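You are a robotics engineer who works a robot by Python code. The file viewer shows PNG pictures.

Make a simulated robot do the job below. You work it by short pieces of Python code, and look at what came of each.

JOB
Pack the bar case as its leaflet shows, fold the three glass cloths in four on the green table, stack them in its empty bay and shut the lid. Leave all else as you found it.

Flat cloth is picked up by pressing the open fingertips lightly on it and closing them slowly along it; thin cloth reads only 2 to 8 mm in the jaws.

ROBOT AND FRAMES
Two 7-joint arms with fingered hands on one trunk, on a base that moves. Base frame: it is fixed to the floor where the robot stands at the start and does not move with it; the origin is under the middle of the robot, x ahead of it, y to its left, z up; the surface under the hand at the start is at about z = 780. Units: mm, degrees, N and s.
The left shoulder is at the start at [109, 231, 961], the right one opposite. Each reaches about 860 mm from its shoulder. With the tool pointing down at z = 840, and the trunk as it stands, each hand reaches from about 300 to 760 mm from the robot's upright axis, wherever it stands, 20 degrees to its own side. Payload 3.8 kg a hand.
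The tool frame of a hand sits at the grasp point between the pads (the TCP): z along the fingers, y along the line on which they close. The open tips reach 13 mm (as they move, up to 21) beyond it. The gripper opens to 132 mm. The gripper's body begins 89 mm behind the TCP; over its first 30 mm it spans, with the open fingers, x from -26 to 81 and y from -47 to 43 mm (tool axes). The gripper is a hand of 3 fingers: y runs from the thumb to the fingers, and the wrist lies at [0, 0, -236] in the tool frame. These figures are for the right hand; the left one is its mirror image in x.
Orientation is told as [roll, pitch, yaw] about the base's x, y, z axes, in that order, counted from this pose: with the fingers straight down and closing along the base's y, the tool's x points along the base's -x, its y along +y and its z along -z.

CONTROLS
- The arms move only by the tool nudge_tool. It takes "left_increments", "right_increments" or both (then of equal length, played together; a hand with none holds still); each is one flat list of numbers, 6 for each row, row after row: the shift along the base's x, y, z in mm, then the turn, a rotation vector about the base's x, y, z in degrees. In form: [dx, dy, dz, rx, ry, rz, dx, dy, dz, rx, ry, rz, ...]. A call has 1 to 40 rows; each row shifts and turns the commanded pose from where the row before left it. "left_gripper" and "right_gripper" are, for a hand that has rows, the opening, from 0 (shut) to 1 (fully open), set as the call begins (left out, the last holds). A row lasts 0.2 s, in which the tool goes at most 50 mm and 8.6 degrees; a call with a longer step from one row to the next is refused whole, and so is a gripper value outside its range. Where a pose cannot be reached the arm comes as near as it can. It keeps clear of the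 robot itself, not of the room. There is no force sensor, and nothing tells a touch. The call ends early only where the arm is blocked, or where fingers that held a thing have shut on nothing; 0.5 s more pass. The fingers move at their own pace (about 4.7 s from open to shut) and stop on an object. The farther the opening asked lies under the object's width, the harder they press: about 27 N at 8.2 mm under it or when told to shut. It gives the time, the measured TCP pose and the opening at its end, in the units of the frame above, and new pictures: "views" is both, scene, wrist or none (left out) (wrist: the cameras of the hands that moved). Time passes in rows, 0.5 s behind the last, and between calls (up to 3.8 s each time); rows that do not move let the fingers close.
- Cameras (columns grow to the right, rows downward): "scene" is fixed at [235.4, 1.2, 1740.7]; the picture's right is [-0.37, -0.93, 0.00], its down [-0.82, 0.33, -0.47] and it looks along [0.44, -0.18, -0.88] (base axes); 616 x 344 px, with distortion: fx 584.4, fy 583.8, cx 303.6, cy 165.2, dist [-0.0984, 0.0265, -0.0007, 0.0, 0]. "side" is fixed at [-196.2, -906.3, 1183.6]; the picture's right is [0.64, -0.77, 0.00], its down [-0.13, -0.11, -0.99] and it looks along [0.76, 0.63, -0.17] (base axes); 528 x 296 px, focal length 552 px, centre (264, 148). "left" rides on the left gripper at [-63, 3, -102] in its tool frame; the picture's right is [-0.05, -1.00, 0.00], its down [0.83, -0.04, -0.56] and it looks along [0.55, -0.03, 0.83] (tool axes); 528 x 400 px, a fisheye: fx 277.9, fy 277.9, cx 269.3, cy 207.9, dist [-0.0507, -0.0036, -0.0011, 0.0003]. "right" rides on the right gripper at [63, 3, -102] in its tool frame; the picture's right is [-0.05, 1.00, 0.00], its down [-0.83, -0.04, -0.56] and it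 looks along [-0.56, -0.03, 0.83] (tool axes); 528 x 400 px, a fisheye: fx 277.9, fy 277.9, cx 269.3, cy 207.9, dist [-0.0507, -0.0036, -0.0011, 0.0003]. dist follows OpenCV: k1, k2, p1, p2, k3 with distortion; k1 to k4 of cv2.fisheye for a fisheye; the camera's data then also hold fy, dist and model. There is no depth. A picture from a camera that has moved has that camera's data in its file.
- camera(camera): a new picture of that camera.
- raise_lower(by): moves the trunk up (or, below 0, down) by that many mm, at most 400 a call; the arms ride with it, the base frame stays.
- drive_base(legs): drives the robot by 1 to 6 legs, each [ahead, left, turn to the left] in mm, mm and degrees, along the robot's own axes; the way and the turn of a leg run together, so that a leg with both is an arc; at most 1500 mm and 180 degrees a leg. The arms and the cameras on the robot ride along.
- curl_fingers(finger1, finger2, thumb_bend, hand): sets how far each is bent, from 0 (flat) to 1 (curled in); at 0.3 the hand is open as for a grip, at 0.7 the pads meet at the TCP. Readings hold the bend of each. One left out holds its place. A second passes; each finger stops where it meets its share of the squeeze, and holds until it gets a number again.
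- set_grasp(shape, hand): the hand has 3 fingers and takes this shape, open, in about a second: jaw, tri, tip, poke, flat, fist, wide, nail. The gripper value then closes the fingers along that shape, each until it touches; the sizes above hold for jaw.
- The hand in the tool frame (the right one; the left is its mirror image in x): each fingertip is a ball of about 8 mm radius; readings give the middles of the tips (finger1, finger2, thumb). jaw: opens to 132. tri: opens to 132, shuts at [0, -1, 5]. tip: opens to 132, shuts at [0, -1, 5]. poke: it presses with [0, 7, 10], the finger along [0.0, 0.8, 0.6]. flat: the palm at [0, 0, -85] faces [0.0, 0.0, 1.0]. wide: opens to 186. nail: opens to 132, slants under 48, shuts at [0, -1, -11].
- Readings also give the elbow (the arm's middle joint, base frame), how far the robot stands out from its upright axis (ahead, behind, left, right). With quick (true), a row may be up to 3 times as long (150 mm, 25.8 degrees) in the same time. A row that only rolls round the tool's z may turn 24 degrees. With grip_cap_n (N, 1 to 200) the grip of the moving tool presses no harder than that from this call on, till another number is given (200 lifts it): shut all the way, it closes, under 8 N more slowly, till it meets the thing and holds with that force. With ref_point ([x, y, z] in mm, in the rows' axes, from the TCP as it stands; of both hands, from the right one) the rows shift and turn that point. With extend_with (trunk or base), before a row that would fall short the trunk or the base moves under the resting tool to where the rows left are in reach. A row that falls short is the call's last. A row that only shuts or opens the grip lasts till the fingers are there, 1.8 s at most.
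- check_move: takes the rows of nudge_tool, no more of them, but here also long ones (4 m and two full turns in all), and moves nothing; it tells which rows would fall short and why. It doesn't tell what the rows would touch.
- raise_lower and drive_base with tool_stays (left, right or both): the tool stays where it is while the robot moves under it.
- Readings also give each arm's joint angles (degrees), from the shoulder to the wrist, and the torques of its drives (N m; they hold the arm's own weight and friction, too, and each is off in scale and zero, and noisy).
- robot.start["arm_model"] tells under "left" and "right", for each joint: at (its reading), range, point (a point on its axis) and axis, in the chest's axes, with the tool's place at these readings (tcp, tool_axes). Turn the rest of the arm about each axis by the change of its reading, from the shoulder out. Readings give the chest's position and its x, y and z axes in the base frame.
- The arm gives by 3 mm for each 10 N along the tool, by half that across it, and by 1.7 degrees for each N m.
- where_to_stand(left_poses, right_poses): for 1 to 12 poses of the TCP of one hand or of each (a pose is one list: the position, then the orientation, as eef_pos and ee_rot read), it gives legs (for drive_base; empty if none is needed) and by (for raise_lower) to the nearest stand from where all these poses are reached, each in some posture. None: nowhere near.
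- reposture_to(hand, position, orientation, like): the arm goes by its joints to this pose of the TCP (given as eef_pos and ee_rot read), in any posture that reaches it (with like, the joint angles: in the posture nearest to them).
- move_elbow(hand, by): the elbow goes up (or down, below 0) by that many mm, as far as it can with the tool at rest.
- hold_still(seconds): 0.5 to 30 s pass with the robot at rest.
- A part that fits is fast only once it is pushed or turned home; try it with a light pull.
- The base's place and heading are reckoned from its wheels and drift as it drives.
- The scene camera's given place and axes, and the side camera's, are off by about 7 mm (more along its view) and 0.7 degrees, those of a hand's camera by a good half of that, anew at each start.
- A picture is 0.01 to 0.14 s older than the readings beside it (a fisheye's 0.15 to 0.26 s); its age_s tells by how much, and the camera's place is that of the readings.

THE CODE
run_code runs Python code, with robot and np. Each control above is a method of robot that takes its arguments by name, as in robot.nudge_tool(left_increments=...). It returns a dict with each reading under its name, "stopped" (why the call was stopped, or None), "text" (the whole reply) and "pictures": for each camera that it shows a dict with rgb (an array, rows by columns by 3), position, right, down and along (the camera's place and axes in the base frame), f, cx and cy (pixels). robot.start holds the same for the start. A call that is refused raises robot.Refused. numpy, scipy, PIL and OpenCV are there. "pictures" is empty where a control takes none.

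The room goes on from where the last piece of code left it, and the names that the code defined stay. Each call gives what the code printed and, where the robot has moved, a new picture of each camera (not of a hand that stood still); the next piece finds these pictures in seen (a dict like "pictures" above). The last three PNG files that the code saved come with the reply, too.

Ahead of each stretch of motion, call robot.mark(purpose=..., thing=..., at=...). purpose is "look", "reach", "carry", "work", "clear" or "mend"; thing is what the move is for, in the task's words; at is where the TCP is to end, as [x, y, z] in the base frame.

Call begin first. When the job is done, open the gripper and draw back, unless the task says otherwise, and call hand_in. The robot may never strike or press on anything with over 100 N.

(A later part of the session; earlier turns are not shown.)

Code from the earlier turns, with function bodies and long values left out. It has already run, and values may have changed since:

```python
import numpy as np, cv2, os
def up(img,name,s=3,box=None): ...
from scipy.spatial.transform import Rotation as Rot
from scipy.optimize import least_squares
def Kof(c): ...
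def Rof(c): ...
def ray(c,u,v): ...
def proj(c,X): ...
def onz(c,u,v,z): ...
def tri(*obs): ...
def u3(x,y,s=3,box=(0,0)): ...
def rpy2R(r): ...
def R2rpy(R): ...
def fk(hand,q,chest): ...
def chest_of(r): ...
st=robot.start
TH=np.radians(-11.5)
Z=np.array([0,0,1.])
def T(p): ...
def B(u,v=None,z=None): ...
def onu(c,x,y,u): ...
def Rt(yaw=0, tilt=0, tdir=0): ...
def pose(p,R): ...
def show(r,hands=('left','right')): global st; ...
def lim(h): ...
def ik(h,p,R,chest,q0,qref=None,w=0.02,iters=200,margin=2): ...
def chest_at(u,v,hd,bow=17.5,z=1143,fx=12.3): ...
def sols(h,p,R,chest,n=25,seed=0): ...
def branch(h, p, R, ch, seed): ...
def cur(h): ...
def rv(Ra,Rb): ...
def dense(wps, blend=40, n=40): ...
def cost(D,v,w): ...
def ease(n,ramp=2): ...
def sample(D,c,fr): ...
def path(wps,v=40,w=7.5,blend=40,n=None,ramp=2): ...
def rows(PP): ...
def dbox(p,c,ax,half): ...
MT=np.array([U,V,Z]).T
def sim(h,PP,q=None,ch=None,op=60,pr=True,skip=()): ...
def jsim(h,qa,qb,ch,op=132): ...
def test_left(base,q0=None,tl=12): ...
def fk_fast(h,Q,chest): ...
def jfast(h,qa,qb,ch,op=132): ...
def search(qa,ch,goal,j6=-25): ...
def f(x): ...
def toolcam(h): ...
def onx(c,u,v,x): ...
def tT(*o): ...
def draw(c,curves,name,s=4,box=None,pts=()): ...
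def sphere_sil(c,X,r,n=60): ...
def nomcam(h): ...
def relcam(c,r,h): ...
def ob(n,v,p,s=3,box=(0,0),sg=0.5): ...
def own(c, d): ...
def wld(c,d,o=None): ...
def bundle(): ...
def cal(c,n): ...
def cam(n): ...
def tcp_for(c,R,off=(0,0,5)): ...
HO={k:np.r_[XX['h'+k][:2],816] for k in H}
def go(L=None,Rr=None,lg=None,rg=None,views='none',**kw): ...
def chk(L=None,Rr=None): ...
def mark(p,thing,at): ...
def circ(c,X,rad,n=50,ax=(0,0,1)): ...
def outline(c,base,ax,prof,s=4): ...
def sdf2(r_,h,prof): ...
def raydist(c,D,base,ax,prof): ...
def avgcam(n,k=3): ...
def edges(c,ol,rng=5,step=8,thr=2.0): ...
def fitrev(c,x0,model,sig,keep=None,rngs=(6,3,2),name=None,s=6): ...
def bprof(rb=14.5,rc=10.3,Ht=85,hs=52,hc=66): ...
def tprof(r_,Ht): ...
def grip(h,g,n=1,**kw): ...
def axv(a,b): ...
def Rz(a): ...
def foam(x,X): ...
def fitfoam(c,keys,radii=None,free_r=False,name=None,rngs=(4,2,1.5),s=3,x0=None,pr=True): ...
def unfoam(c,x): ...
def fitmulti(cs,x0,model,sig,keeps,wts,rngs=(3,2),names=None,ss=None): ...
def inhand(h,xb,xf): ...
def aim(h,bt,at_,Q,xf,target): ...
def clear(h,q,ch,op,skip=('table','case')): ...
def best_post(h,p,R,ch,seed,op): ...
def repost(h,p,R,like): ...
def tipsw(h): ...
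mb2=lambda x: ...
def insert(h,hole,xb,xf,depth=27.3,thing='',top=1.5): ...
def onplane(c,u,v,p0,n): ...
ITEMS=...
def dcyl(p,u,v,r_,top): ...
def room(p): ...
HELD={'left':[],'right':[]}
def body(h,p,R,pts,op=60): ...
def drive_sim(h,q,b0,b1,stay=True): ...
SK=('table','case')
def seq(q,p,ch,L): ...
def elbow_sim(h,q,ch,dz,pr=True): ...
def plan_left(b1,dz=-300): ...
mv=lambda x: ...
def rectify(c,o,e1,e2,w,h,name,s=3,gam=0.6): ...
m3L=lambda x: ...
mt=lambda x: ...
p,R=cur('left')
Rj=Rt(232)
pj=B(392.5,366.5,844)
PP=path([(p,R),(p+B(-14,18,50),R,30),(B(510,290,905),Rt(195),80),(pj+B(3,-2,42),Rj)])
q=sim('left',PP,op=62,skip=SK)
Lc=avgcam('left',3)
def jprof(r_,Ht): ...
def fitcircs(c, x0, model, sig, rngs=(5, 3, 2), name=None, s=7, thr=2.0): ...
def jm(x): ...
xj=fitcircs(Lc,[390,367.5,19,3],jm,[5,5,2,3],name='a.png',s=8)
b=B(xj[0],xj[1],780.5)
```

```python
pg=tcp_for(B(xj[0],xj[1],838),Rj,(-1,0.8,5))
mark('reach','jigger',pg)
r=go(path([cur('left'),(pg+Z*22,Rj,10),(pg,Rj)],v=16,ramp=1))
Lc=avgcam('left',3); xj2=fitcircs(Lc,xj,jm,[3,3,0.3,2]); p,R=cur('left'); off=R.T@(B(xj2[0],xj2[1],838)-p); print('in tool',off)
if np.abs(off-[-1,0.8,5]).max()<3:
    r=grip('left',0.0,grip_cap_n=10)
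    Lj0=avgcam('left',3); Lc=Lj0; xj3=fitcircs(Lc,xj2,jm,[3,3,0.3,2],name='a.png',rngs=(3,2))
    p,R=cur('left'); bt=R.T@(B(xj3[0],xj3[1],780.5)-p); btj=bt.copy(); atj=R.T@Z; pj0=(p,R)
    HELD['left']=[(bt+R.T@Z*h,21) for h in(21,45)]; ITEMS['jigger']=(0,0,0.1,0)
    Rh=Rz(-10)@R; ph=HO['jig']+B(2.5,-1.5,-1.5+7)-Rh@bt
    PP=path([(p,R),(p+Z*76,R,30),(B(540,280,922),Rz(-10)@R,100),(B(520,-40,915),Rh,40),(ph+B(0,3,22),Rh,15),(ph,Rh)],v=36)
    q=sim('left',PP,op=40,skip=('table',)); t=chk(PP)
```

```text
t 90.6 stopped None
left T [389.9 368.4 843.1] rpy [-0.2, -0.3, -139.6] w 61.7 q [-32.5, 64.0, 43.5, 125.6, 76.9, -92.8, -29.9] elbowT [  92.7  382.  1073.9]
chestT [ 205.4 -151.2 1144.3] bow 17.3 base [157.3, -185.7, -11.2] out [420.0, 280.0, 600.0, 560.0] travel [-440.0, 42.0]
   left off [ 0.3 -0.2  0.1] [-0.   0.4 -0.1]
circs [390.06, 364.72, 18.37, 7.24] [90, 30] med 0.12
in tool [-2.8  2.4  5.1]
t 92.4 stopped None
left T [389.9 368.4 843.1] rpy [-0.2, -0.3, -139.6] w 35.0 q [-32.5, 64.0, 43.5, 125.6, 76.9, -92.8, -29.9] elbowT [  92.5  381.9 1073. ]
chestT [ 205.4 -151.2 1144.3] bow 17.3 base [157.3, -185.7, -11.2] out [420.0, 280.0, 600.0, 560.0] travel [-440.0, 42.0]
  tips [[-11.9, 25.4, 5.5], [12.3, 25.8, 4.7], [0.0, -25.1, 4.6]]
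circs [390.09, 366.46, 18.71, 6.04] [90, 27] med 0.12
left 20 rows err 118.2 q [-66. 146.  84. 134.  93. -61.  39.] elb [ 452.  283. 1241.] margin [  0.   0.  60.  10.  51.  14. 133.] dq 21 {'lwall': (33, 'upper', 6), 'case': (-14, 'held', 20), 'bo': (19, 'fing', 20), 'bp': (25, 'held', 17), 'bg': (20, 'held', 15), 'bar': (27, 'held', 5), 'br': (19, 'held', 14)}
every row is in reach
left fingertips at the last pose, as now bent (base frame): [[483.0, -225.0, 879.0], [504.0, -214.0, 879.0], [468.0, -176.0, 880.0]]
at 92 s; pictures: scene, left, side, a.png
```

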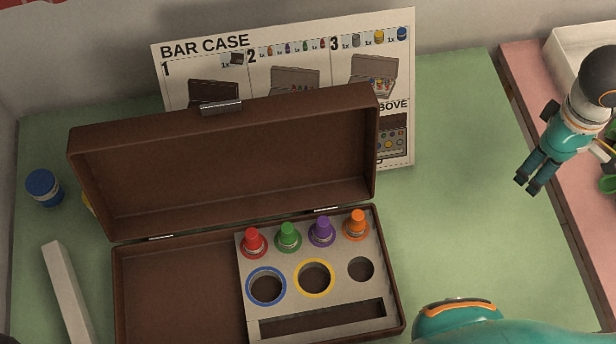

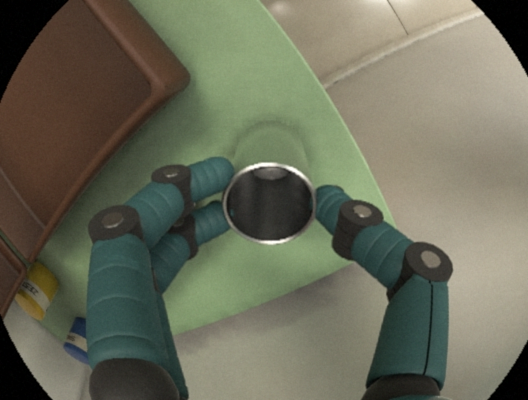

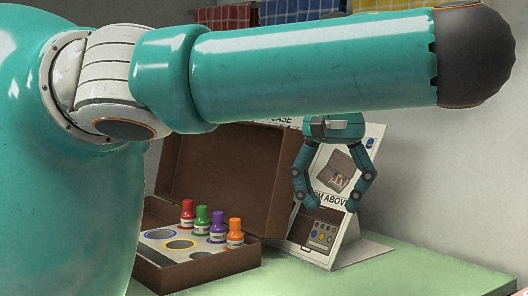

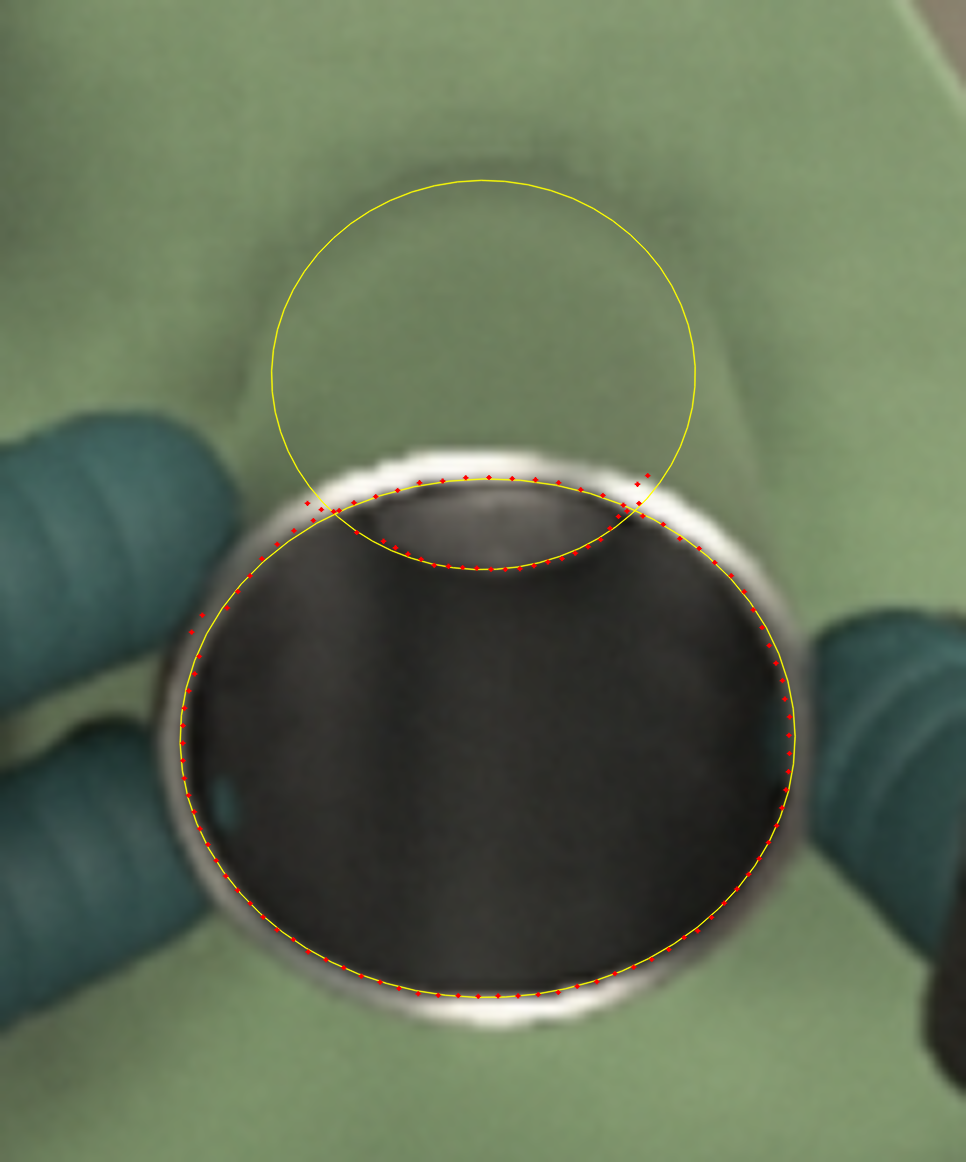

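```python
SOFT=[0,0]
def ikstep(h,p,R,ch,q):
    q,e,pts=ik(h,p,R,ch,q,iters=12,margin=0.5)
    zone,gain=SOFT
    if gain>0:
        lo,hi=lim(h); g=np.maximum(0,lo+zone-q)-np.maximum(0,q-(hi-zone))
        if np.abs(g).max()>0:
            pp,RR,pts,ax=fk(h,q,ch); J=np.r_[np.cross(ax,pp-pts).T,ax.T*300]; n=np.linalg.svd(J)[2][-1]
            q,e,pts=ik(h,p,R,ch,q+n*(n@g)*gain,iters=12,margin=0.5)
    return q,e,pts
def sim(h,PP,q=None,ch=None,op=60,pr=True,skip=(),ret=False):
    q=np.array(st[h+'_joint angles'] if q is None else q,float); ch=ch or chest_of(st); best={}; Q=[]; em=0; PT=[]
    for a,b in zip(PP[:-1],PP[1:]):
        for t in(0.5,1):
            p=a[0]+(b[0]-a[0])*t; R=Rot.from_rotvec(rv(a[1],b[1])*t).as_matrix()@a[1]
            q,e,pts=ikstep(h,p,R,ch,q)
        em=max(em,e); Q.append(q); S_=body(h,p,R,pts,op); X=np.array([s[0] for s in S_])@MT; rr=np.array([s[1] for s in S_]); PT.append((X,rr))
        for k,d in room(X).items():
            d=d-rr; i=d.argmin()
            if k not in best or d[i]<best[k][0]: best[k]=(round(float(d[i])),S_[i][2],len(Q))
    Q=np.array(Q); lo,hi=lim(h); mg=np.minimum(Q-lo,hi-Q).min(0)
    if pr: print(h,len(Q),'rows err %.1f'%em,'q',q.round(0),'elb',T(pts[3]).round(0),'margin',mg.round(0),'dq %.0f'%(np.abs(np.diff(Q,axis=0)).max() if len(Q)>1 else 0),{k:v for k,v in best.items() if v[0]<40 and k not in skip})
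    return (q,PT,em,best) if ret else q
chA=chest_at(130,-151.5,0); chB=chest_of(st)
qA=[49.0,40.4,27.3,75.3,16.9,-101.5,-82.3]; pA,RA,_,_=fk('left',qA,chA); qA2=[88.1,41.7,-64.0,119.2,61.9,-98.2,1.5]; pA2,RA2,_,_=fk('left',qA2,chA)
PA=path([(pA,RA),(pA+B(0,0,80),RA,35),(B(555,365,942),Rz(-10)@RA,80),(pA2+B(-12,15,35),RA2,35),(pA2,RA2)])
qB=[27.7,63.4,-8.7,132.2,73.4,-81.6,-93.2]; pB,RB,_,_=fk('left',qB,chB); qB2=[-32.9,65.7,51.1,127.3,82.6,-97.6,-28.0]
PB=path([(pB,RB),(pB+B(-14,18,50),RB,30),(B(510,290,905),Rt(195),80),(pj+B(3,-2,42),Rj)])
for SOFT in([0,0],[10,0.5],[15,0.3],[15,1],[20,0.1],[20,0.3],[20,1],[25,0.1],[25,0.3]):
    print(SOFT,(sim('left',PA,qA,chA,pr=False)-qA2).round(0),(sim('left',PB,qB,chB,pr=False)-qB2).round(0))
```

```text
[0, 0] [-11.  -7.  14.  -0.  -9. -12.  -8.] [ 11.  -7.  -1.   0.  -5. -12.  -2.]
[10, 0.5] [-7. -4.  9. -0. -5. -8. -5.] [ 8. -5. -1.  0. -3. -9. -1.]
[15, 0.3] [-7. -4.  8. -0. -5. -7. -4.] [ 6. -3. -1.  0. -2. -6. -1.]
[15, 1] [-1. -0.  1. -0. -1. -1. -1.] [ 3. -1. -1.  0. -1. -3. -0.]
[20, 0.1] [ -9.  -6.  11.  -0.  -7. -10.  -6.] [ 6. -3. -1.  0. -3. -7. -1.]
[20, 0.3] [-3. -2.  4. -0. -2. -3. -2.] [ 1. -0. -0. -0. -1. -2.  0.]
[20, 1] [ 3.  2. -4.  0.  2.  4.  2.] [-2.  2.  0. -0.  1.  2.  1.]
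[25, 0.1] [-9. -5. 10. -0. -6. -9. -6.] [ 4. -2. -1.  0. -2. -4. -0.]
[25, 0.3] [ 0.  0. -0.  0.  0.  0.  0.] [-3.  2.  0. -0.  1.  3.  1.]
at 92 s; pictures: none, as the robot has not moved
```

```python
SOFT=[22,0.4]
p,R=cur('left')
def tilt(R,t,td): a=TH+np.radians(td); return Rot.from_rotvec(np.array([np.sin(a),-np.cos(a),0])*np.radians(t)).as_matrix()@R
Rh=Rz(-10)@R; ph=HO['jig']+B(2.5,-1.5,-1.5+7)-Rh@bt
for nm,wp in {'a':[(p+Z*68,R,25),(B(570,345,912),Rz(-10)@R,70),(B(575,150,912),Rh,50),(B(515,50,910),Rh,30)],
 'b':[(p+Z*68,R,25),(B(580,345,912),tilt(Rz(-10)@R,15,30),70),(B(580,150,912),tilt(Rh,10,0),50),(B(515,50,910),Rh,30)],
 'c':[(p+Z*68,tilt(R,8,45),25),(B(580,345,912),tilt(Rz(-10)@R,20,45),70),(B(580,150,912),tilt(Rh,10,0),50),(B(515,50,910),Rh,30)]}.items():
    PP=path([(p,R)]+wp+[(ph+B(0,3,22),Rh,15),(ph,Rh)],v=36); print(nm,end=' '); q=sim('left',PP,op=40,skip=('table',))
    for dz in(-60,):
        q=elbow_sim('left',st['left_joint angles'],chB,dz); sim('left',PP,q,op=40,skip=('table',))
print(chk(PP)[:10])
```

```text
a left 22 rows err 118.2 q [-66. 146.  84. 134.  93. -61.  39.] elb [ 452.  283. 1241.] margin [  0.   0.  60.  10.  50.  17. 133.] dq 22 {'lwall': (34, 'upper', 6), 'case': (-14, 'held', 22), 'lid': (21, 'fing', 12), 'bo': (19, 'fing', 22), 'bp': (30, 'fing', 19), 'bg': (29, 'fing', 17), 'bar': (17, 'held', 5), 'br': (9, 'held', 15)}
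elbow [ -22.   55.   44.  126.   71. -105.  -33.] [ 100.  364. 1011.] clear 67
left 22 rows err 118.2 q [-66. 146.  84. 134.  93. -61.  39.] elb [ 452.  283. 1241.] margin [  0.   0.  60.  10.  48.  12. 133.] dq 22 {'lwall': (33, 'upper', 6), 'case': (-14, 'held', 22), 'lid': (21, 'fing', 12), 'bo': (19, 'fing', 22), 'bp': (30, 'fing', 19), 'bg': (29, 'fing', 17), 'bar': (17, 'held', 5), 'br': (9, 'held', 15)}
b left 22 rows err 118.2 q [-66. 146.  84. 134.  93. -61.  39.] elb [ 452.  283. 1241.] margin [  0.   0.  60.  10.  58.  18. 133.] dq 23 {'lwall': (34, 'upper', 7), 'case': (-14, 'held', 22), 'lid': (18, 'held', 10), 'bo': (19, 'fing', 22), 'bp': (30, 'fing', 19), 'bg': (29, 'fing', 17), 'bar': (17, 'held', 5), 'br': (4, 'held', 15)}
elbow [ -22.   55.   44.  126.   71. -105.  -33.] [ 100.  364. 1011.] clear 67
left 22 rows err 118.2 q [-66. 146.  84. 134.  93. -61.  39.] elb [ 452.  283. 1241.] margin [  0.   0.  60.  10.  57.  12. 133.] dq 23 {'lwall': (33, 'upper', 7), 'case': (-14, 'held', 22), 'lid': (18, 'held', 10), 'bo': (19, 'fing', 22), 'bp': (30, 'fing', 19), 'bg': (29, 'fing', 17), 'bar': (17, 'held', 5), 'br': (4, 'held', 15)}
c left 22 rows err 118.2 q [-66. 146.  84. 134.  93. -61.  39.] elb [ 452.  283. 1241.] margin [  0.   0.  60.  10.  59.  19. 133.] dq 23 {'lwall': (34, 'upper', 7), 'case': (-14, 'held', 22), 'lid': (18, 'held', 10), 'bo': (19, 'fing', 22), 'bp': (30, 'fing', 19), 'bg': (29, 'fing', 17), 'bar': (18, 'held', 5), 'br': (4, 'held', 15)}
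elbow [ -22.   55.   44.  126.   71. -105.  -33.] [ 100.  364. 1011.] clear 67
left 22 rows err 118.2 q [-66. 146.  84. 134.  93. -61.  39.] elb [ 452.  283. 1241.] margin [  0.   0.  60.  10.  58.  13. 133.] dq 23 {'lwall': (33, 'upper', 7), 'case': (-14, 'held', 22), 'lid': (18, 'held', 10), 'bo': (19, 'fing', 22), 'bp': (30, 'fing', 19), 'bg': (29, 'fing', 17), 'bar': (18, 'held', 5), 'br': (4, 'held', 15)}
every row is in reach
left fingertips at the last pose, as now bent (base frame): [[483.0, -225.0, 879.0], [504.0, -214.0, 879.0], [468.0, -176.0, 880.0]]
every row
at 92 s; pictures: scene, side
```

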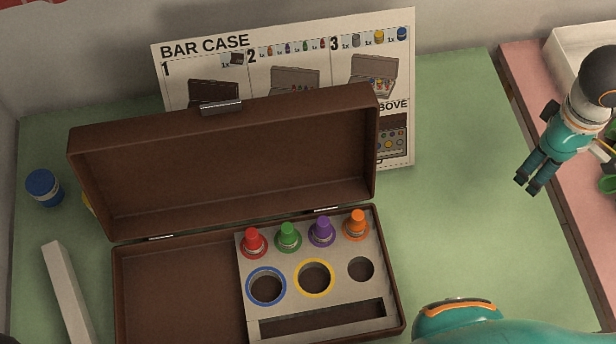

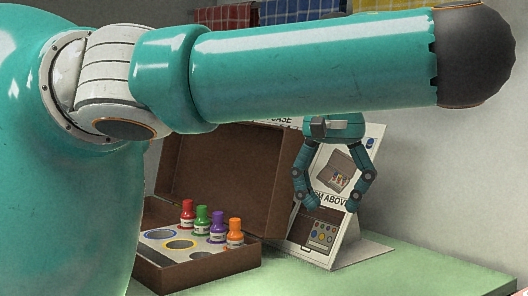

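```python
def trace(h,PP,q=None,ch=None,step=1):
    q=np.array(st[h+'_joint angles'] if q is None else q,float); ch=ch or chest_of(st)
    for i in range(len(PP)-1):
        q=sim(h,PP[i:i+2],q,ch,pr=False)
        if i%step==0: print(i+1,T(PP[i+1][0]).round(0),q.round(0),T(fk(h,q,ch)[2][3]).round(0))
PP=path([(p,R),(p+Z*68,R,25),(B(560,330,912),tilt(Rz(-10)@R,12,30),80),(B(530,100,912),Rh,50),(B(510,-30,910),Rh,30),(ph+B(0,3,22),Rh,15),(ph,Rh)],v=36)
trace('left',PP)
```

```text
1 [390. 368. 855.] [-33.  65.  46. 126.  78. -94. -30.] [  93.  384. 1078.]
2 [390. 368. 877.] [-35.  66.  50. 127.  82. -96. -29.] [  94.  387. 1090.]
3 [400. 366. 908.] [-36.  69.  55. 127.  86. -98. -28.] [ 104.  393. 1106.]
4 [433. 359. 911.] [-33.  74.  52. 126.  86. -94. -25.] [ 131.  403. 1118.]
5 [467. 351. 912.] [-29.  80.  47. 124.  85. -90. -23.] [ 159.  410. 1129.]
6 [500. 342. 912.] [-26.  85.  42. 123.  84. -86. -22.] [ 189.  414. 1145.]
7 [529. 325. 912.] [-22.  92.  36. 122.  85. -81. -18.] [ 220.  414. 1168.]
8 [547. 296. 912.] [-19. 101.  30. 123.  88. -75. -13.] [ 252.  408. 1201.]
9 [551. 262. 912.] [-18. 109.  26. 125.  91. -69.  -8.] [ 280.  395. 1236.]
10 [547. 228. 912.] [-19. 117.  26. 127.  96. -63.  -3.] [ 304.  377. 1267.]
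11 [542. 194. 912.] [-22. 124.  27. 129. 100. -59.   2.] [ 328.  356. 1291.]
12 [538. 160. 912.] [-25. 130.  31. 130. 103. -56.   6.] [ 351.  334. 1308.]
13 [533. 125. 912.] [-28. 136.  36. 130. 106. -54.  10.] [ 373.  314. 1317.]
14 [528.  91. 912.] [-32. 140.  42. 130. 108. -53.  15.] [ 393.  294. 1321.]
15 [523.  57. 911.] [-35. 145.  47. 131. 108. -52.  21.] [ 413.  273. 1323.]
16 [518.  24. 911.] [-48. 146.  64. 130. 103. -60.  30.] [ 437.  272. 1292.]
17 [513. -10. 910.] [-66. 146.  85. 131.  96. -70.  36.] [ 452.  283. 1242.]
18 [510. -45. 909.] [-66. 146.  86. 132.  96. -68.  38.] [ 452.  283. 1243.]
19 [510. -79. 907.] [-66. 146.  87. 133.  96. -65.  39.] [ 452.  283. 1243.]
20 [510. -96. 895.] [-66. 146.  85. 133.  95. -62.  39.] [ 452.  283. 1242.]
21 [510. -98. 884.] [-66. 146.  84. 134.  93. -61.  39.] [ 452.  283. 1241.]
at 92 s; pictures: none, as the robot has not moved
```

```python
bT=T(np.r_[st['robot x, y, heading'][:2],0]); hd=st['robot x, y, heading'][2]+11.5
chU=chest_at(bT[0],bT[1],hd,bow=13.5,z=1184,fx=3)
for tn,chx in(('same',chB),('up',chU)):
  q0=np.array(st['left_joint angles'])
  if tn=='up':
    for s in np.linspace(0,1,6): q0=ikstep('left',p,R,chest_at(bT[0],bT[1],hd,bow=17.3-3.8*s,z=1144+40*s,fx=14-11*s),q0)[0]
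  for dz in(0,-150):
    q1=elbow_sim('left',q0,chx,dz) if dz else q0
    for nm,wp in {'a':[(p+Z*64,R,25),(B(560,340,908),R,70),(B(560,150,908),Rh,50),(B(510,40,908),Rh,30)],
      'c':[(p+Z*64,tilt(R,12,60),25),(B(600,370,908),tilt(R,22,50),70),(B(570,150,908),tilt(Rh,10,0),50),(B(510,40,908),Rh,30)],
      'd':[(p+Z*64,R,25),(B(640,400,908),R,50),(B(570,330,908),R,50),(B(560,150,908),Rh,50),(B(510,40,908),Rh,30)]}.items():
        PP=path([(p,R)]+wp+[(ph+B(0,3,22),Rh,15),(ph,Rh)],v=36); print(tn,dz,nm,end=' '); q=sim('left',PP,q1,chx,op=40,skip=('table','case','bo','bp','bg','br','bar'))
```

```text
same 0 a left 21 rows err 118.2 q [-66. 146.  84. 134.  93. -61.  39.] elb [ 452.  283. 1241.] margin [  0.   0.  60.  10.  53.  18. 133.] dq 23 {'lwall': (34, 'upper', 6), 'lid': (31, 'fing', 9)}
same 0 c left 23 rows err 118.2 q [-66. 146.  84. 134.  93. -61.  39.] elb [ 452.  283. 1241.] margin [  0.   0.  60.   8.  60.  20. 133.] dq 23 {'lwall': (33, 'upper', 7), 'lid': (7, 'held', 10)}
same 0 d left 25 rows err 118.2 q [-66. 146.  84. 134.  93. -61.  39.] elb [ 452.  283. 1241.] margin [  0.   0.  60.  10.  33.  18. 128.] dq 24 {'lwall': (34, 'upper', 6), 'lid': (8, 'fing', 11)}
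elbow [ -17.   51.   45.  126.   68. -112.  -36.] [109. 352. 982.] clear 67
same -150 a left 21 rows err 0.0 q [ 87.  43. -66. 129.  82. -96.  54.] elb [ 546.  198. 1091.] margin [ 38.  43.  81.   5.  65.   8. 118.] dq 26 {'lwall': (33, 'upper', 6), 'lid': (31, 'fing', 9)}
same -150 c left 23 rows err 0.0 q [ 87.  43. -66. 129.  82. -97.  54.] elb [ 546.  198. 1090.] margin [ 37.  48.  81.   5.  78.   8. 118.] dq 15 {'lwall': (33, 'upper', 7), 'lid': (7, 'held', 10)}
same -150 d left 25 rows err 0.0 q [ 87.  43. -66. 129.  82. -96.  54.] elb [ 546.  198. 1091.] margin [ 38.  48.  81.   5.  66.   8. 118.] dq 27 {'lwall': (33, 'upper', 6), 'lid': (8, 'fing', 11)}
up 0 a left 21 rows err 0.0 q [ 77.  40. -67. 125.  74. -97.  50.] elb [ 523.  200. 1093.] margin [ 34.  60.  80.   8.  78.  12. 122.] dq 14 {'lwall': (33, 'upper', 6), 'lid': (31, 'fing', 9)}
up 0 c left 23 rows err 0.0 q [ 77.  39. -66. 125.  74. -97.  50.] elb [ 523.  200. 1091.] margin [ 32.  62.  81.   8.  87.  10. 122.] dq 12 {'lwall': (34, 'upper', 7), 'lid': (7, 'held', 10)}
up 0 d left 25 rows err 0.0 q [ 77.  40. -67. 125.  74. -97.  50.] elb [ 523.  200. 1093.] margin [ 34.  60.  80.   8.  78.  12. 122.] dq 14 {'lwall': (33, 'upper', 6), 'lid': (8, 'fing', 11)}
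elbow [ -15.   45.   38.  123.   58. -112.  -41.] [110. 332. 986.] clear 67
up -150 a left 21 rows err 0.0 q [ 77.  40. -67. 125.  74. -97.  50.] elb [ 523.  200. 1093.] margin [ 44.  63.  80.   8.  82.   7. 122.] dq 11 {'lwall': (37, 'upper', 6), 'lid': (31, 'fing', 9)}
up -150 c left 23 rows err 0.0 q [ 77.  39. -66. 125.  74. -97.  50.] elb [ 522.  200. 1091.] margin [ 41.  62.  81.   8.  88.   7. 122.] dq 9 {'lid': (7, 'held', 10)}
up -150 d left 25 rows err 0.0 q [ 77.  40. -67. 125.  74. -97.  50.] elb [ 523.  200. 1093.] margin [ 44.  63.  80.   8.  82.   7. 122.] dq 12 {'lwall': (37, 'upper', 6), 'lid': (8, 'fing', 11)}
at 92 s; pictures: none, as the robot has not moved
```

```python
HELD_=HELD['left']; HELD['left']=[]
for tn,chx in(('same',chB),('up',chU)):
  out=[]
  for yw in(30,45,60,75):
    for tl in(12,16,20):
      for td in(-70,-85,-100,-115):
        R_=Rt(yw,tl,td); asym=33*abs(R_[2,1]); pg=tcp_for(B(718,322.5,829),R_,(0,0.8,5))
        q,e,pts=ik('left',pg,R_,chx,[55,60,-20,60,80,-90,yw+90],qref=[55,60,-20,60,80,-90,yw+90],iters=60)
        c=clear('left',q,chx,64,('table','case','yellow','jigger')); m=min(c.items(),key=lambda a:a[1][0])
        out.append((m[1][0],yw,tl,td,round(asym,1),round(e),m[0],m[1][1],q.round(0)))
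  for o in sorted([o for o in out if o[4]<6 and o[5]<2],key=lambda o:-o[0])[:6]: print(tn,o)
HELD['left']=HELD_
```

```text
same (19, 45, 20, -115, np.float64(3.9), 0, 'lid', 'block', array([  66.,   59.,  -26.,   41.,   78., -103.,  125.]))
same (18, 30, 16, -115, np.float64(5.2), 0, 'lid', 'block', array([  63.,   61.,  -25.,   50.,   78., -101.,  115.]))
same (17, 60, 20, -100, np.float64(3.9), 0, 'lid', 'block', array([  60.,   62.,  -22.,   49.,   82., -100.,  142.]))
same (17, 60, 20, -115, np.float64(1.0), 0, 'lid', 'block', array([  66.,   59.,  -26.,   41.,   78., -103.,  140.]))
same (13, 45, 16, -100, np.float64(5.2), 0, 'lid', 'block', array([ 59.,  63., -22.,  55.,  80., -98., 131.]))
same (11, 30, 12, -100, np.float64(5.3), 0, 'lid', 'palm', array([ 57.,  64., -23.,  60.,  78., -97., 120.]))
up (18, 30, 16, -115, np.float64(5.2), 0, 'lid', 'block', array([ 62.,  55., -28.,  39.,  75., -97., 109.]))
up (17, 60, 20, -100, np.float64(3.9), 0, 'lid', 'block', array([ 60.,  56., -25.,  39.,  79., -95., 136.]))
up (14, 45, 20, -115, np.float64(3.9), 1, 'lid', 'fore', array([ 67.,  52., -29.,  26.,  75., -98., 117.]))
up (14, 60, 20, -115, np.float64(1.0), 1, 'lid', 'fore', array([ 68.,  52., -29.,  26.,  74., -98., 132.]))
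up (13, 45, 16, -100, np.float64(5.2), 0, 'lid', 'block', array([ 57.,  57., -25.,  46.,  77., -94., 126.]))
up (11, 45, 16, -115, np.float64(3.1), 0, 'lid', 'block', array([ 62.,  55., -28.,  39.,  75., -97., 124.]))
at 92 s; pictures: none, as the robot has not moved
```

```python
mark('carry','jigger',ph)
r=robot.raise_lower(by=40); show(r)
p,R=cur('left'); print(T(p+R@bt))
PP=path([(p,R),(np.r_[p[:2],908],R,15),(B(550,335,908),R,70),(B(545,150,908),Rh,50),(B(505,40,908),Rh,30),(ph+B(0,3,22),Rh,15),(ph,Rh)],v=36)
q,_,em,best=sim('left',PP,op=40,skip=('table',),ret=True); t=chk(PP)
if 'every row is in reach' in t and em<2:
    r=go(PP); print(q)
    Lc=avgcam('left'); sd=avgcam('side',4)
    xf=fitfoam(Lc,['jig','yellow','blue','orange','purple'],x0=[2.5,-1.5,-1.5,0,0,0],name='b.png',rngs=(6,4,2,1.5))
    up(sd['rgb'],'c.png',10,(170,190,260,280))
```

```text
t 93.5 stopped None
left T [390.3 368.6 882.6] rpy [-0.4, -0.2, -139.6] w 34.6 q [-31.9, 69.4, 34.4, 121.8, 77.0, -93.3, -27.8] elbowT [  93.4  393.5 1111. ]
right T [ 562.5 -379.4 1008.7] rpy [-0.1, -0.3, 18.3] w 39.9 q [70.9, 70.8, -46.7, 123.0, -85.0, 100.3, 128.0] elbowT [ 423.9 -639.3 1187.8]
chestT [ 174.9 -151.5 1181.5] bow 7.7 base [157.4, -185.7, -11.2] out [420.0, 280.0, 610.0, 560.0] travel [-480.0, 2.0]
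[390.5 366.9 820. ]
left 20 rows err 0.0 q [ 72.  38. -67. 121.  75. -96.  46.] elb [ 503.  200. 1097.] margin [ 33.  61.  80.  12.  79.  13. 126.] dq 13 {'lwall': (34, 'upper', 4), 'case': (-14, 'held', 20), 'bo': (19, 'fing', 20), 'bp': (32, 'fing', 17), 'bg': (34, 'fing', 15), 'bar': (13, 'held', 4), 'br': (23, 'held', 13)}
every row is in reach
left fingertips at the last pose, as now bent (base frame): [[483.0, -225.0, 879.0], [503.0, -213.0, 879.0], [468.0, -176.0, 880.0]]
t 98.0 stopped None
left T [509.7 -98.  884.1] rpy [0.1, -0.3, -149.7] w 34.6 q [69.6, 37.2, -64.0, 121.2, 73.2, -98.5, 45.0] elbowT [ 498.2  199.4 1084.1]
chestT [ 174.4 -151.4 1181.7] bow 7.6 base [157.3, -185.7, -11.2] out [420.0, 280.0, 410.0, 560.0] travel [-480.0, 2.0]
   left off [-0.6 -0.1  0. ] [-0.3 -0.2 -0.1]
[ 72.1  38.2 -66.6 121.1  74.7 -96.1  45.8]
foam [2.29, -4.07, -0.41, -0.6, -0.55, -0.99, 21.71, 33.59, 33.8, 23.76, 23.33] med 0.13
at 98 s; pictures: scene, right, left, side, b.png, c.png
```

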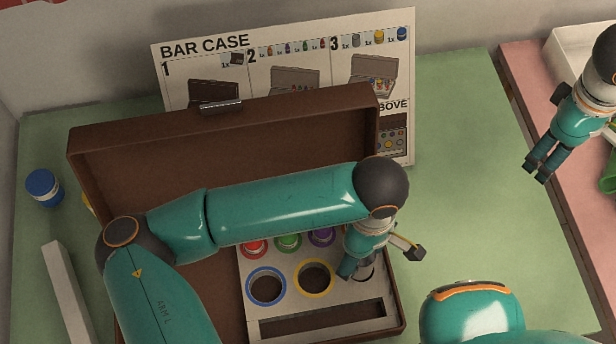

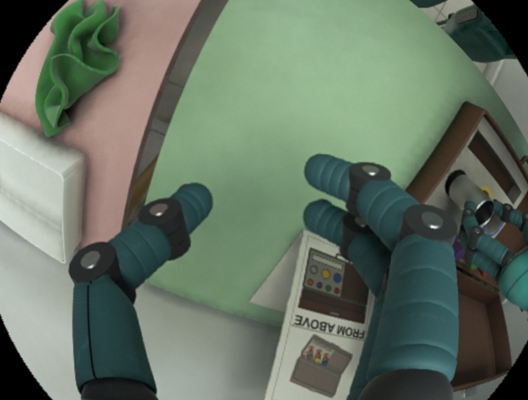

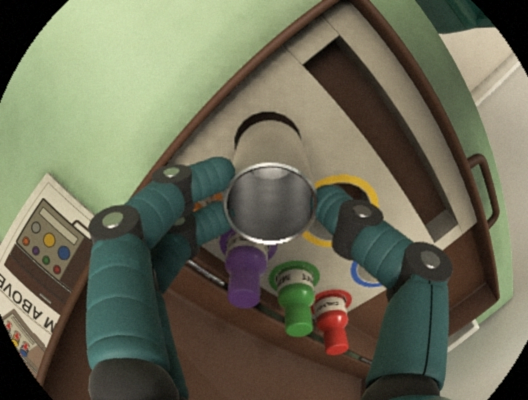

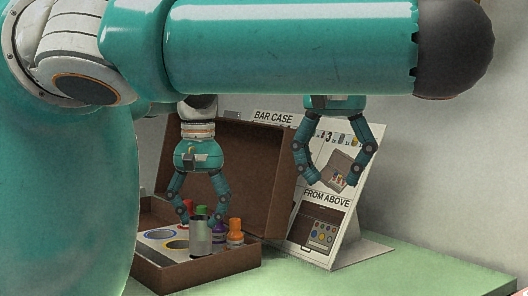

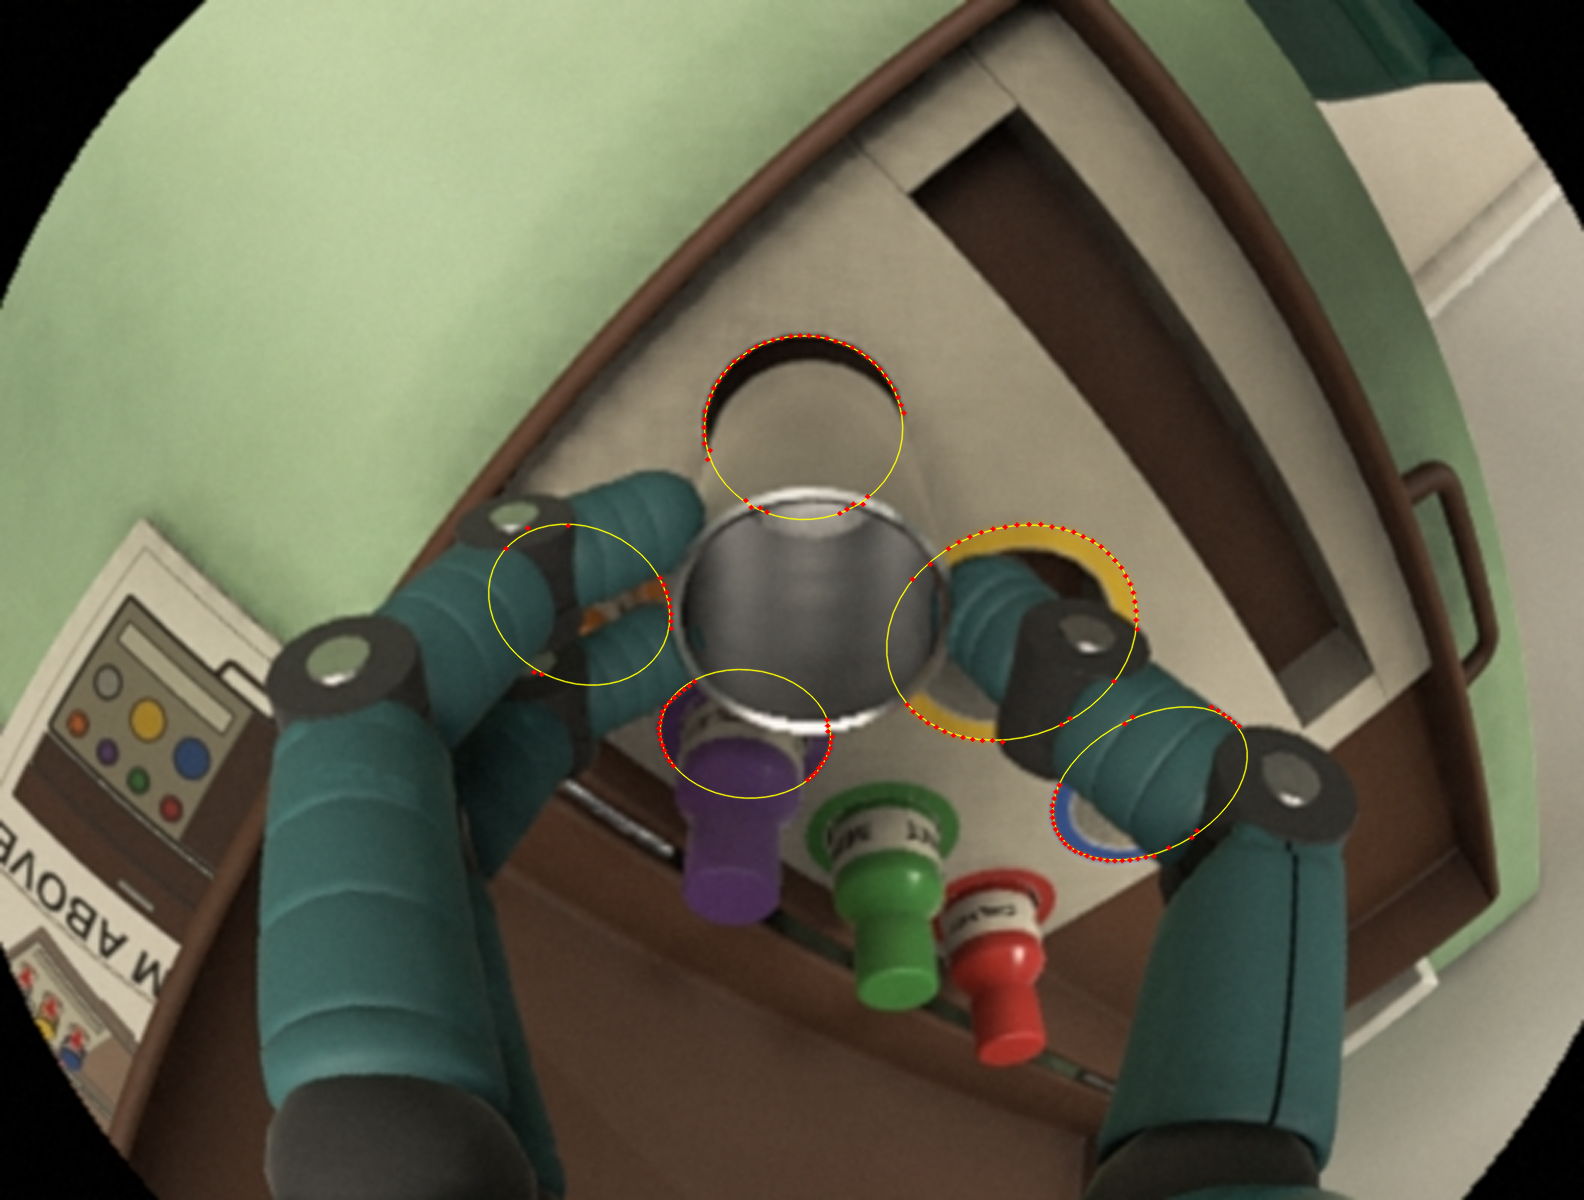

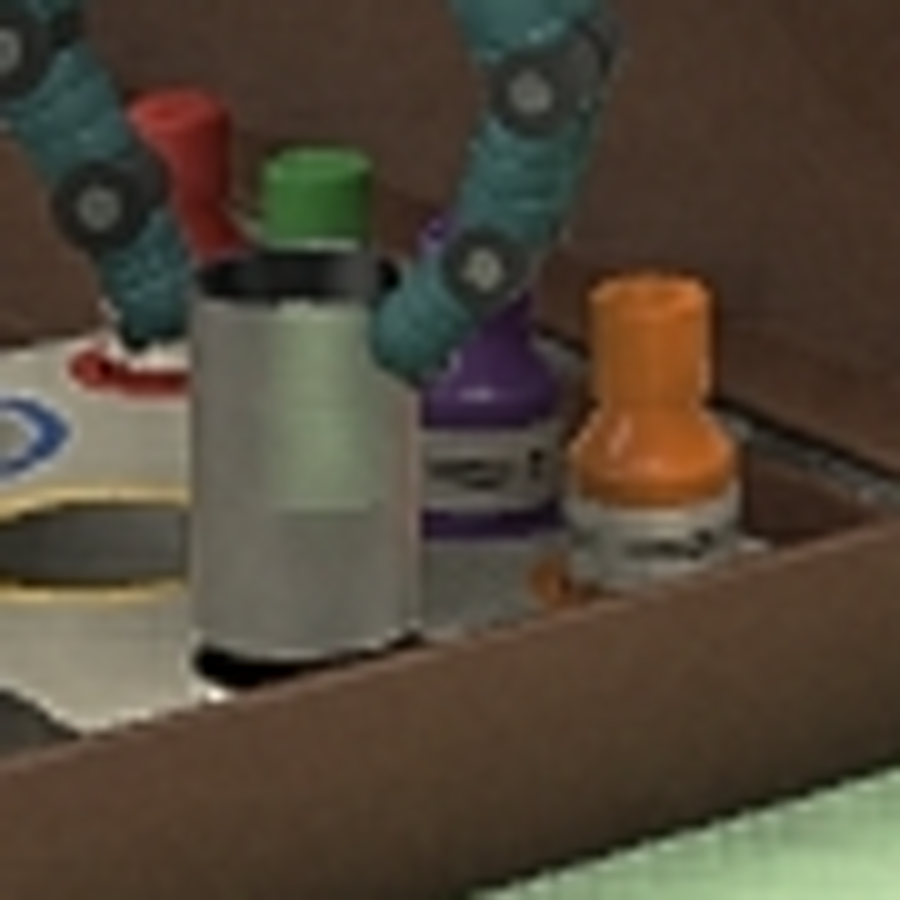

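```python
xf=fitfoam(Lc,['jig','yellow','blue','green','red','purple'],x0=xf[:6],rngs=(2,1.5))
cu=unfoam(Lc,xf); p,R=cur('left'); b0=T(unfoam({**Lc,'position':p+R@bt},xf)['position']); print('expected',b0,T(HO['jig']))
def jm2(x):
    b=B(*x[:3]); a=axv(x[3],x[4]); pc=proj(cu,b); pf=proj(cu,b+a*6)
    return [(b+a*67,a,18.7,None),(b,a,x[5],lambda E:E[:,1]<pc[1]-14),(b+a*6,a,18.7,lambda E:(E[:,1]>pf[1]+20))]
for sz in(1,3):
    xb=fitcircs(cu,[*b0,0,0,20.5],jm2,[3,3,sz,2,2,0.3],name='a.png',rngs=(3,2,1.5))
draw(sd,[outline(sd,B(*xb[:3]),axv(*xb[3:5]),jprof(20.7,67)),circ(sd,HO['jig'],21.8)],'c.png',14,(180,205,225,270))
```

```text
foam [2.45, -4.04, -0.86, -0.62, -0.29, -0.79, 21.71, 33.71, 33.78, 23.72, 23.42, 23.62] med 0.13
expected [508.2 -96.6 822.8] [507.6 -98.3 816. ]
circs [507.08, -96.74, 823.87, 0.66, -0.05, 19.26] [90, 31, 21] med 0.08
circs [507.07, -96.75, 823.88, 0.65, -0.04, 19.26] [90, 31, 21] med 0.09
at 98 s; pictures: a.png, c.png
```

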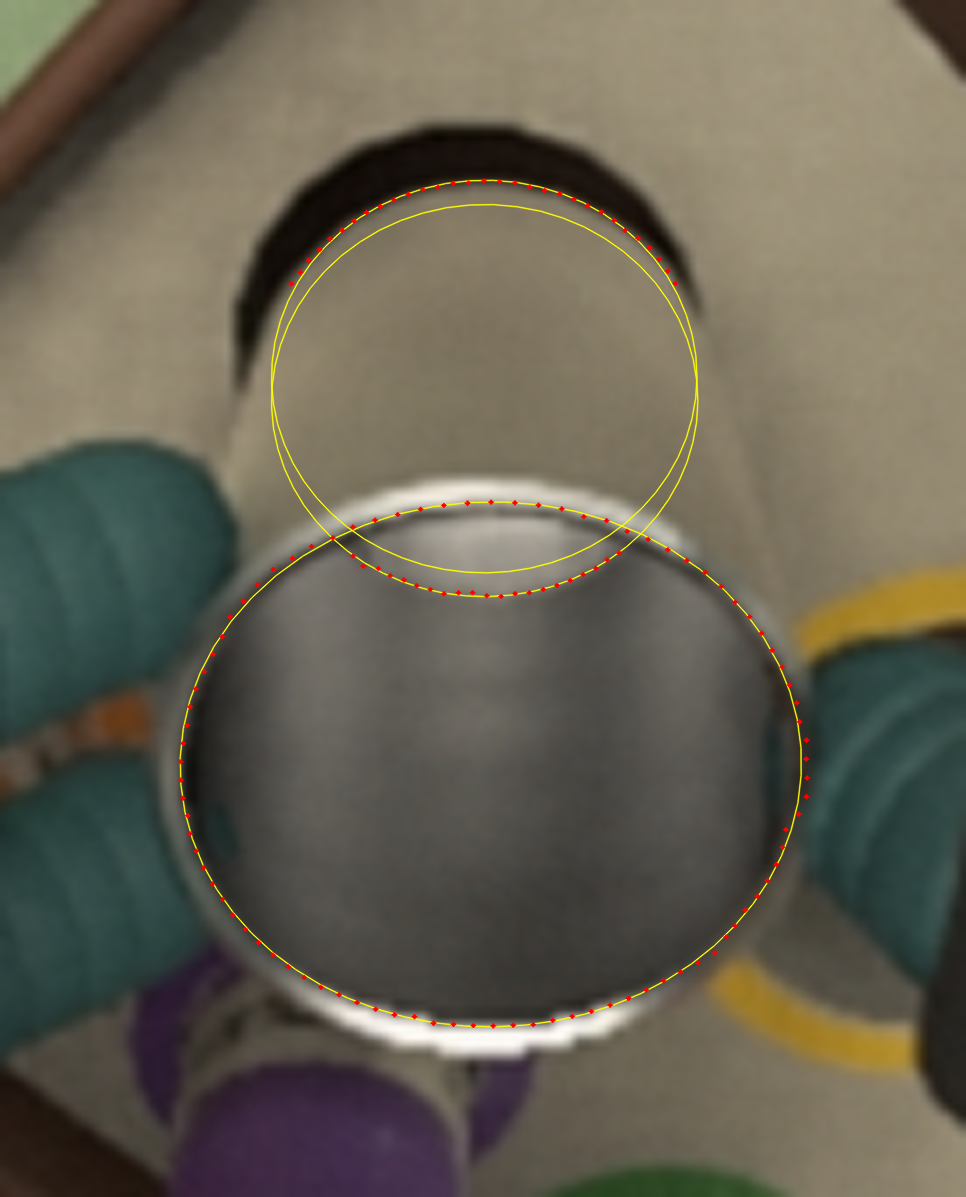

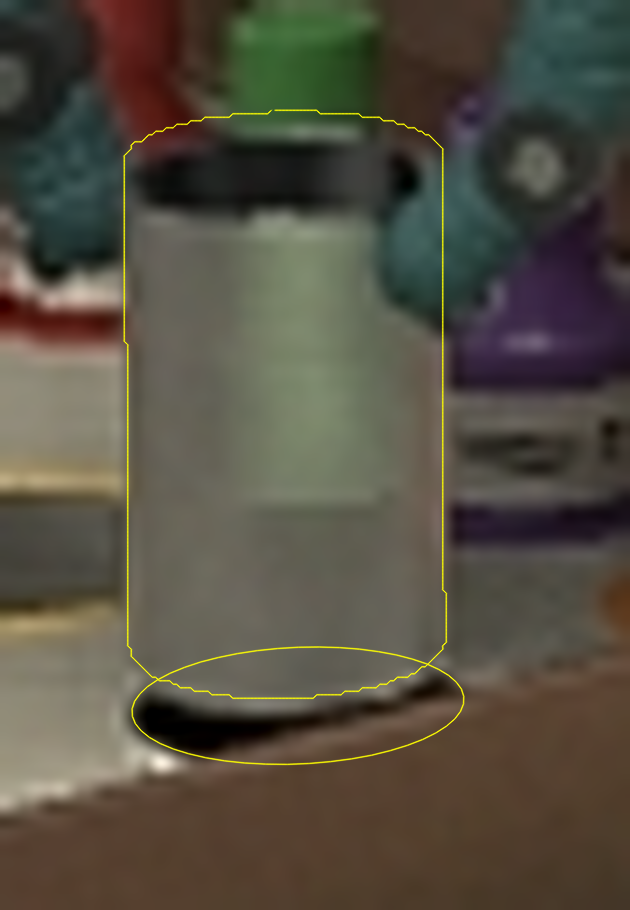

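```python
def jm3(x):
    b=B(*x[:3]); a=axv(x[3],x[4]); pc=proj(cu,b); pf=proj(cu,b+a*6)
    return [(b+a*67,a,x[6],None),(b,a,x[5],lambda E:E[:,1]<pc[1]-10)]
xb=fitcircs(cu,[508,-96.3,821.5,0,0,20,19],jm3,[3,3,0.1,0.7,0.7,0.3,0.5],rngs=(3,2,1.5))
xb=np.array([(xb[0]+508.2)/2,(xb[1]-96.3)/2,821.5,xb[3]/2,xb[4]/2]); print(xb)
r=insert('left',HO['jig'],xb,xf,thing='jigger',depth=26.8)
Lc2=avgcam('left',2); sd=avgcam('side',2)
up(np.hstack([Lc['rgb'][100:260,205:335],Lc2['rgb'][100:260,205:335]]),'a.png',5)
draw(sd,[outline(sd,HO['jig']-Z*27.5,Z,jprof(20.7,67))],'c.png',12,(170,200,250,280))
print(st['left_fingertips'])
```

```text
circs [508.66, -95.39, 821.49, 0.15, -0.27, 20.54, 19.1] [90, 35] med 0.08
[508.4 -95.8 821.5   0.1  -0.1]
corr [-0.9 -2.3 -4. ] [-0.1 -0.  -0. ]
t 100.2 stopped None
left T [ 509.6 -100.2  851.8] rpy [0.2, -0.3, -149.7] w 34.6 q [66.9, 36.3, -67.0, 119.3, 68.7, -95.9, 43.6] elbowT [ 491.   198.9 1067. ]
chestT [ 174.3 -151.7 1181.7] bow 7.6 base [157.3, -185.7, -11.2] out [420.0, 280.0, 410.0, 560.0] travel [-480.0, 2.0]
   left off [0.4 0.1 0. ] [ 0.1 -0.   0. ]
[[-11.9, 25.4, 5.5], [12.3, 25.5, 4.6], [0.0, -25.1, 4.6]]
at 100 s; pictures: scene, left, side, a.png, c.png
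```

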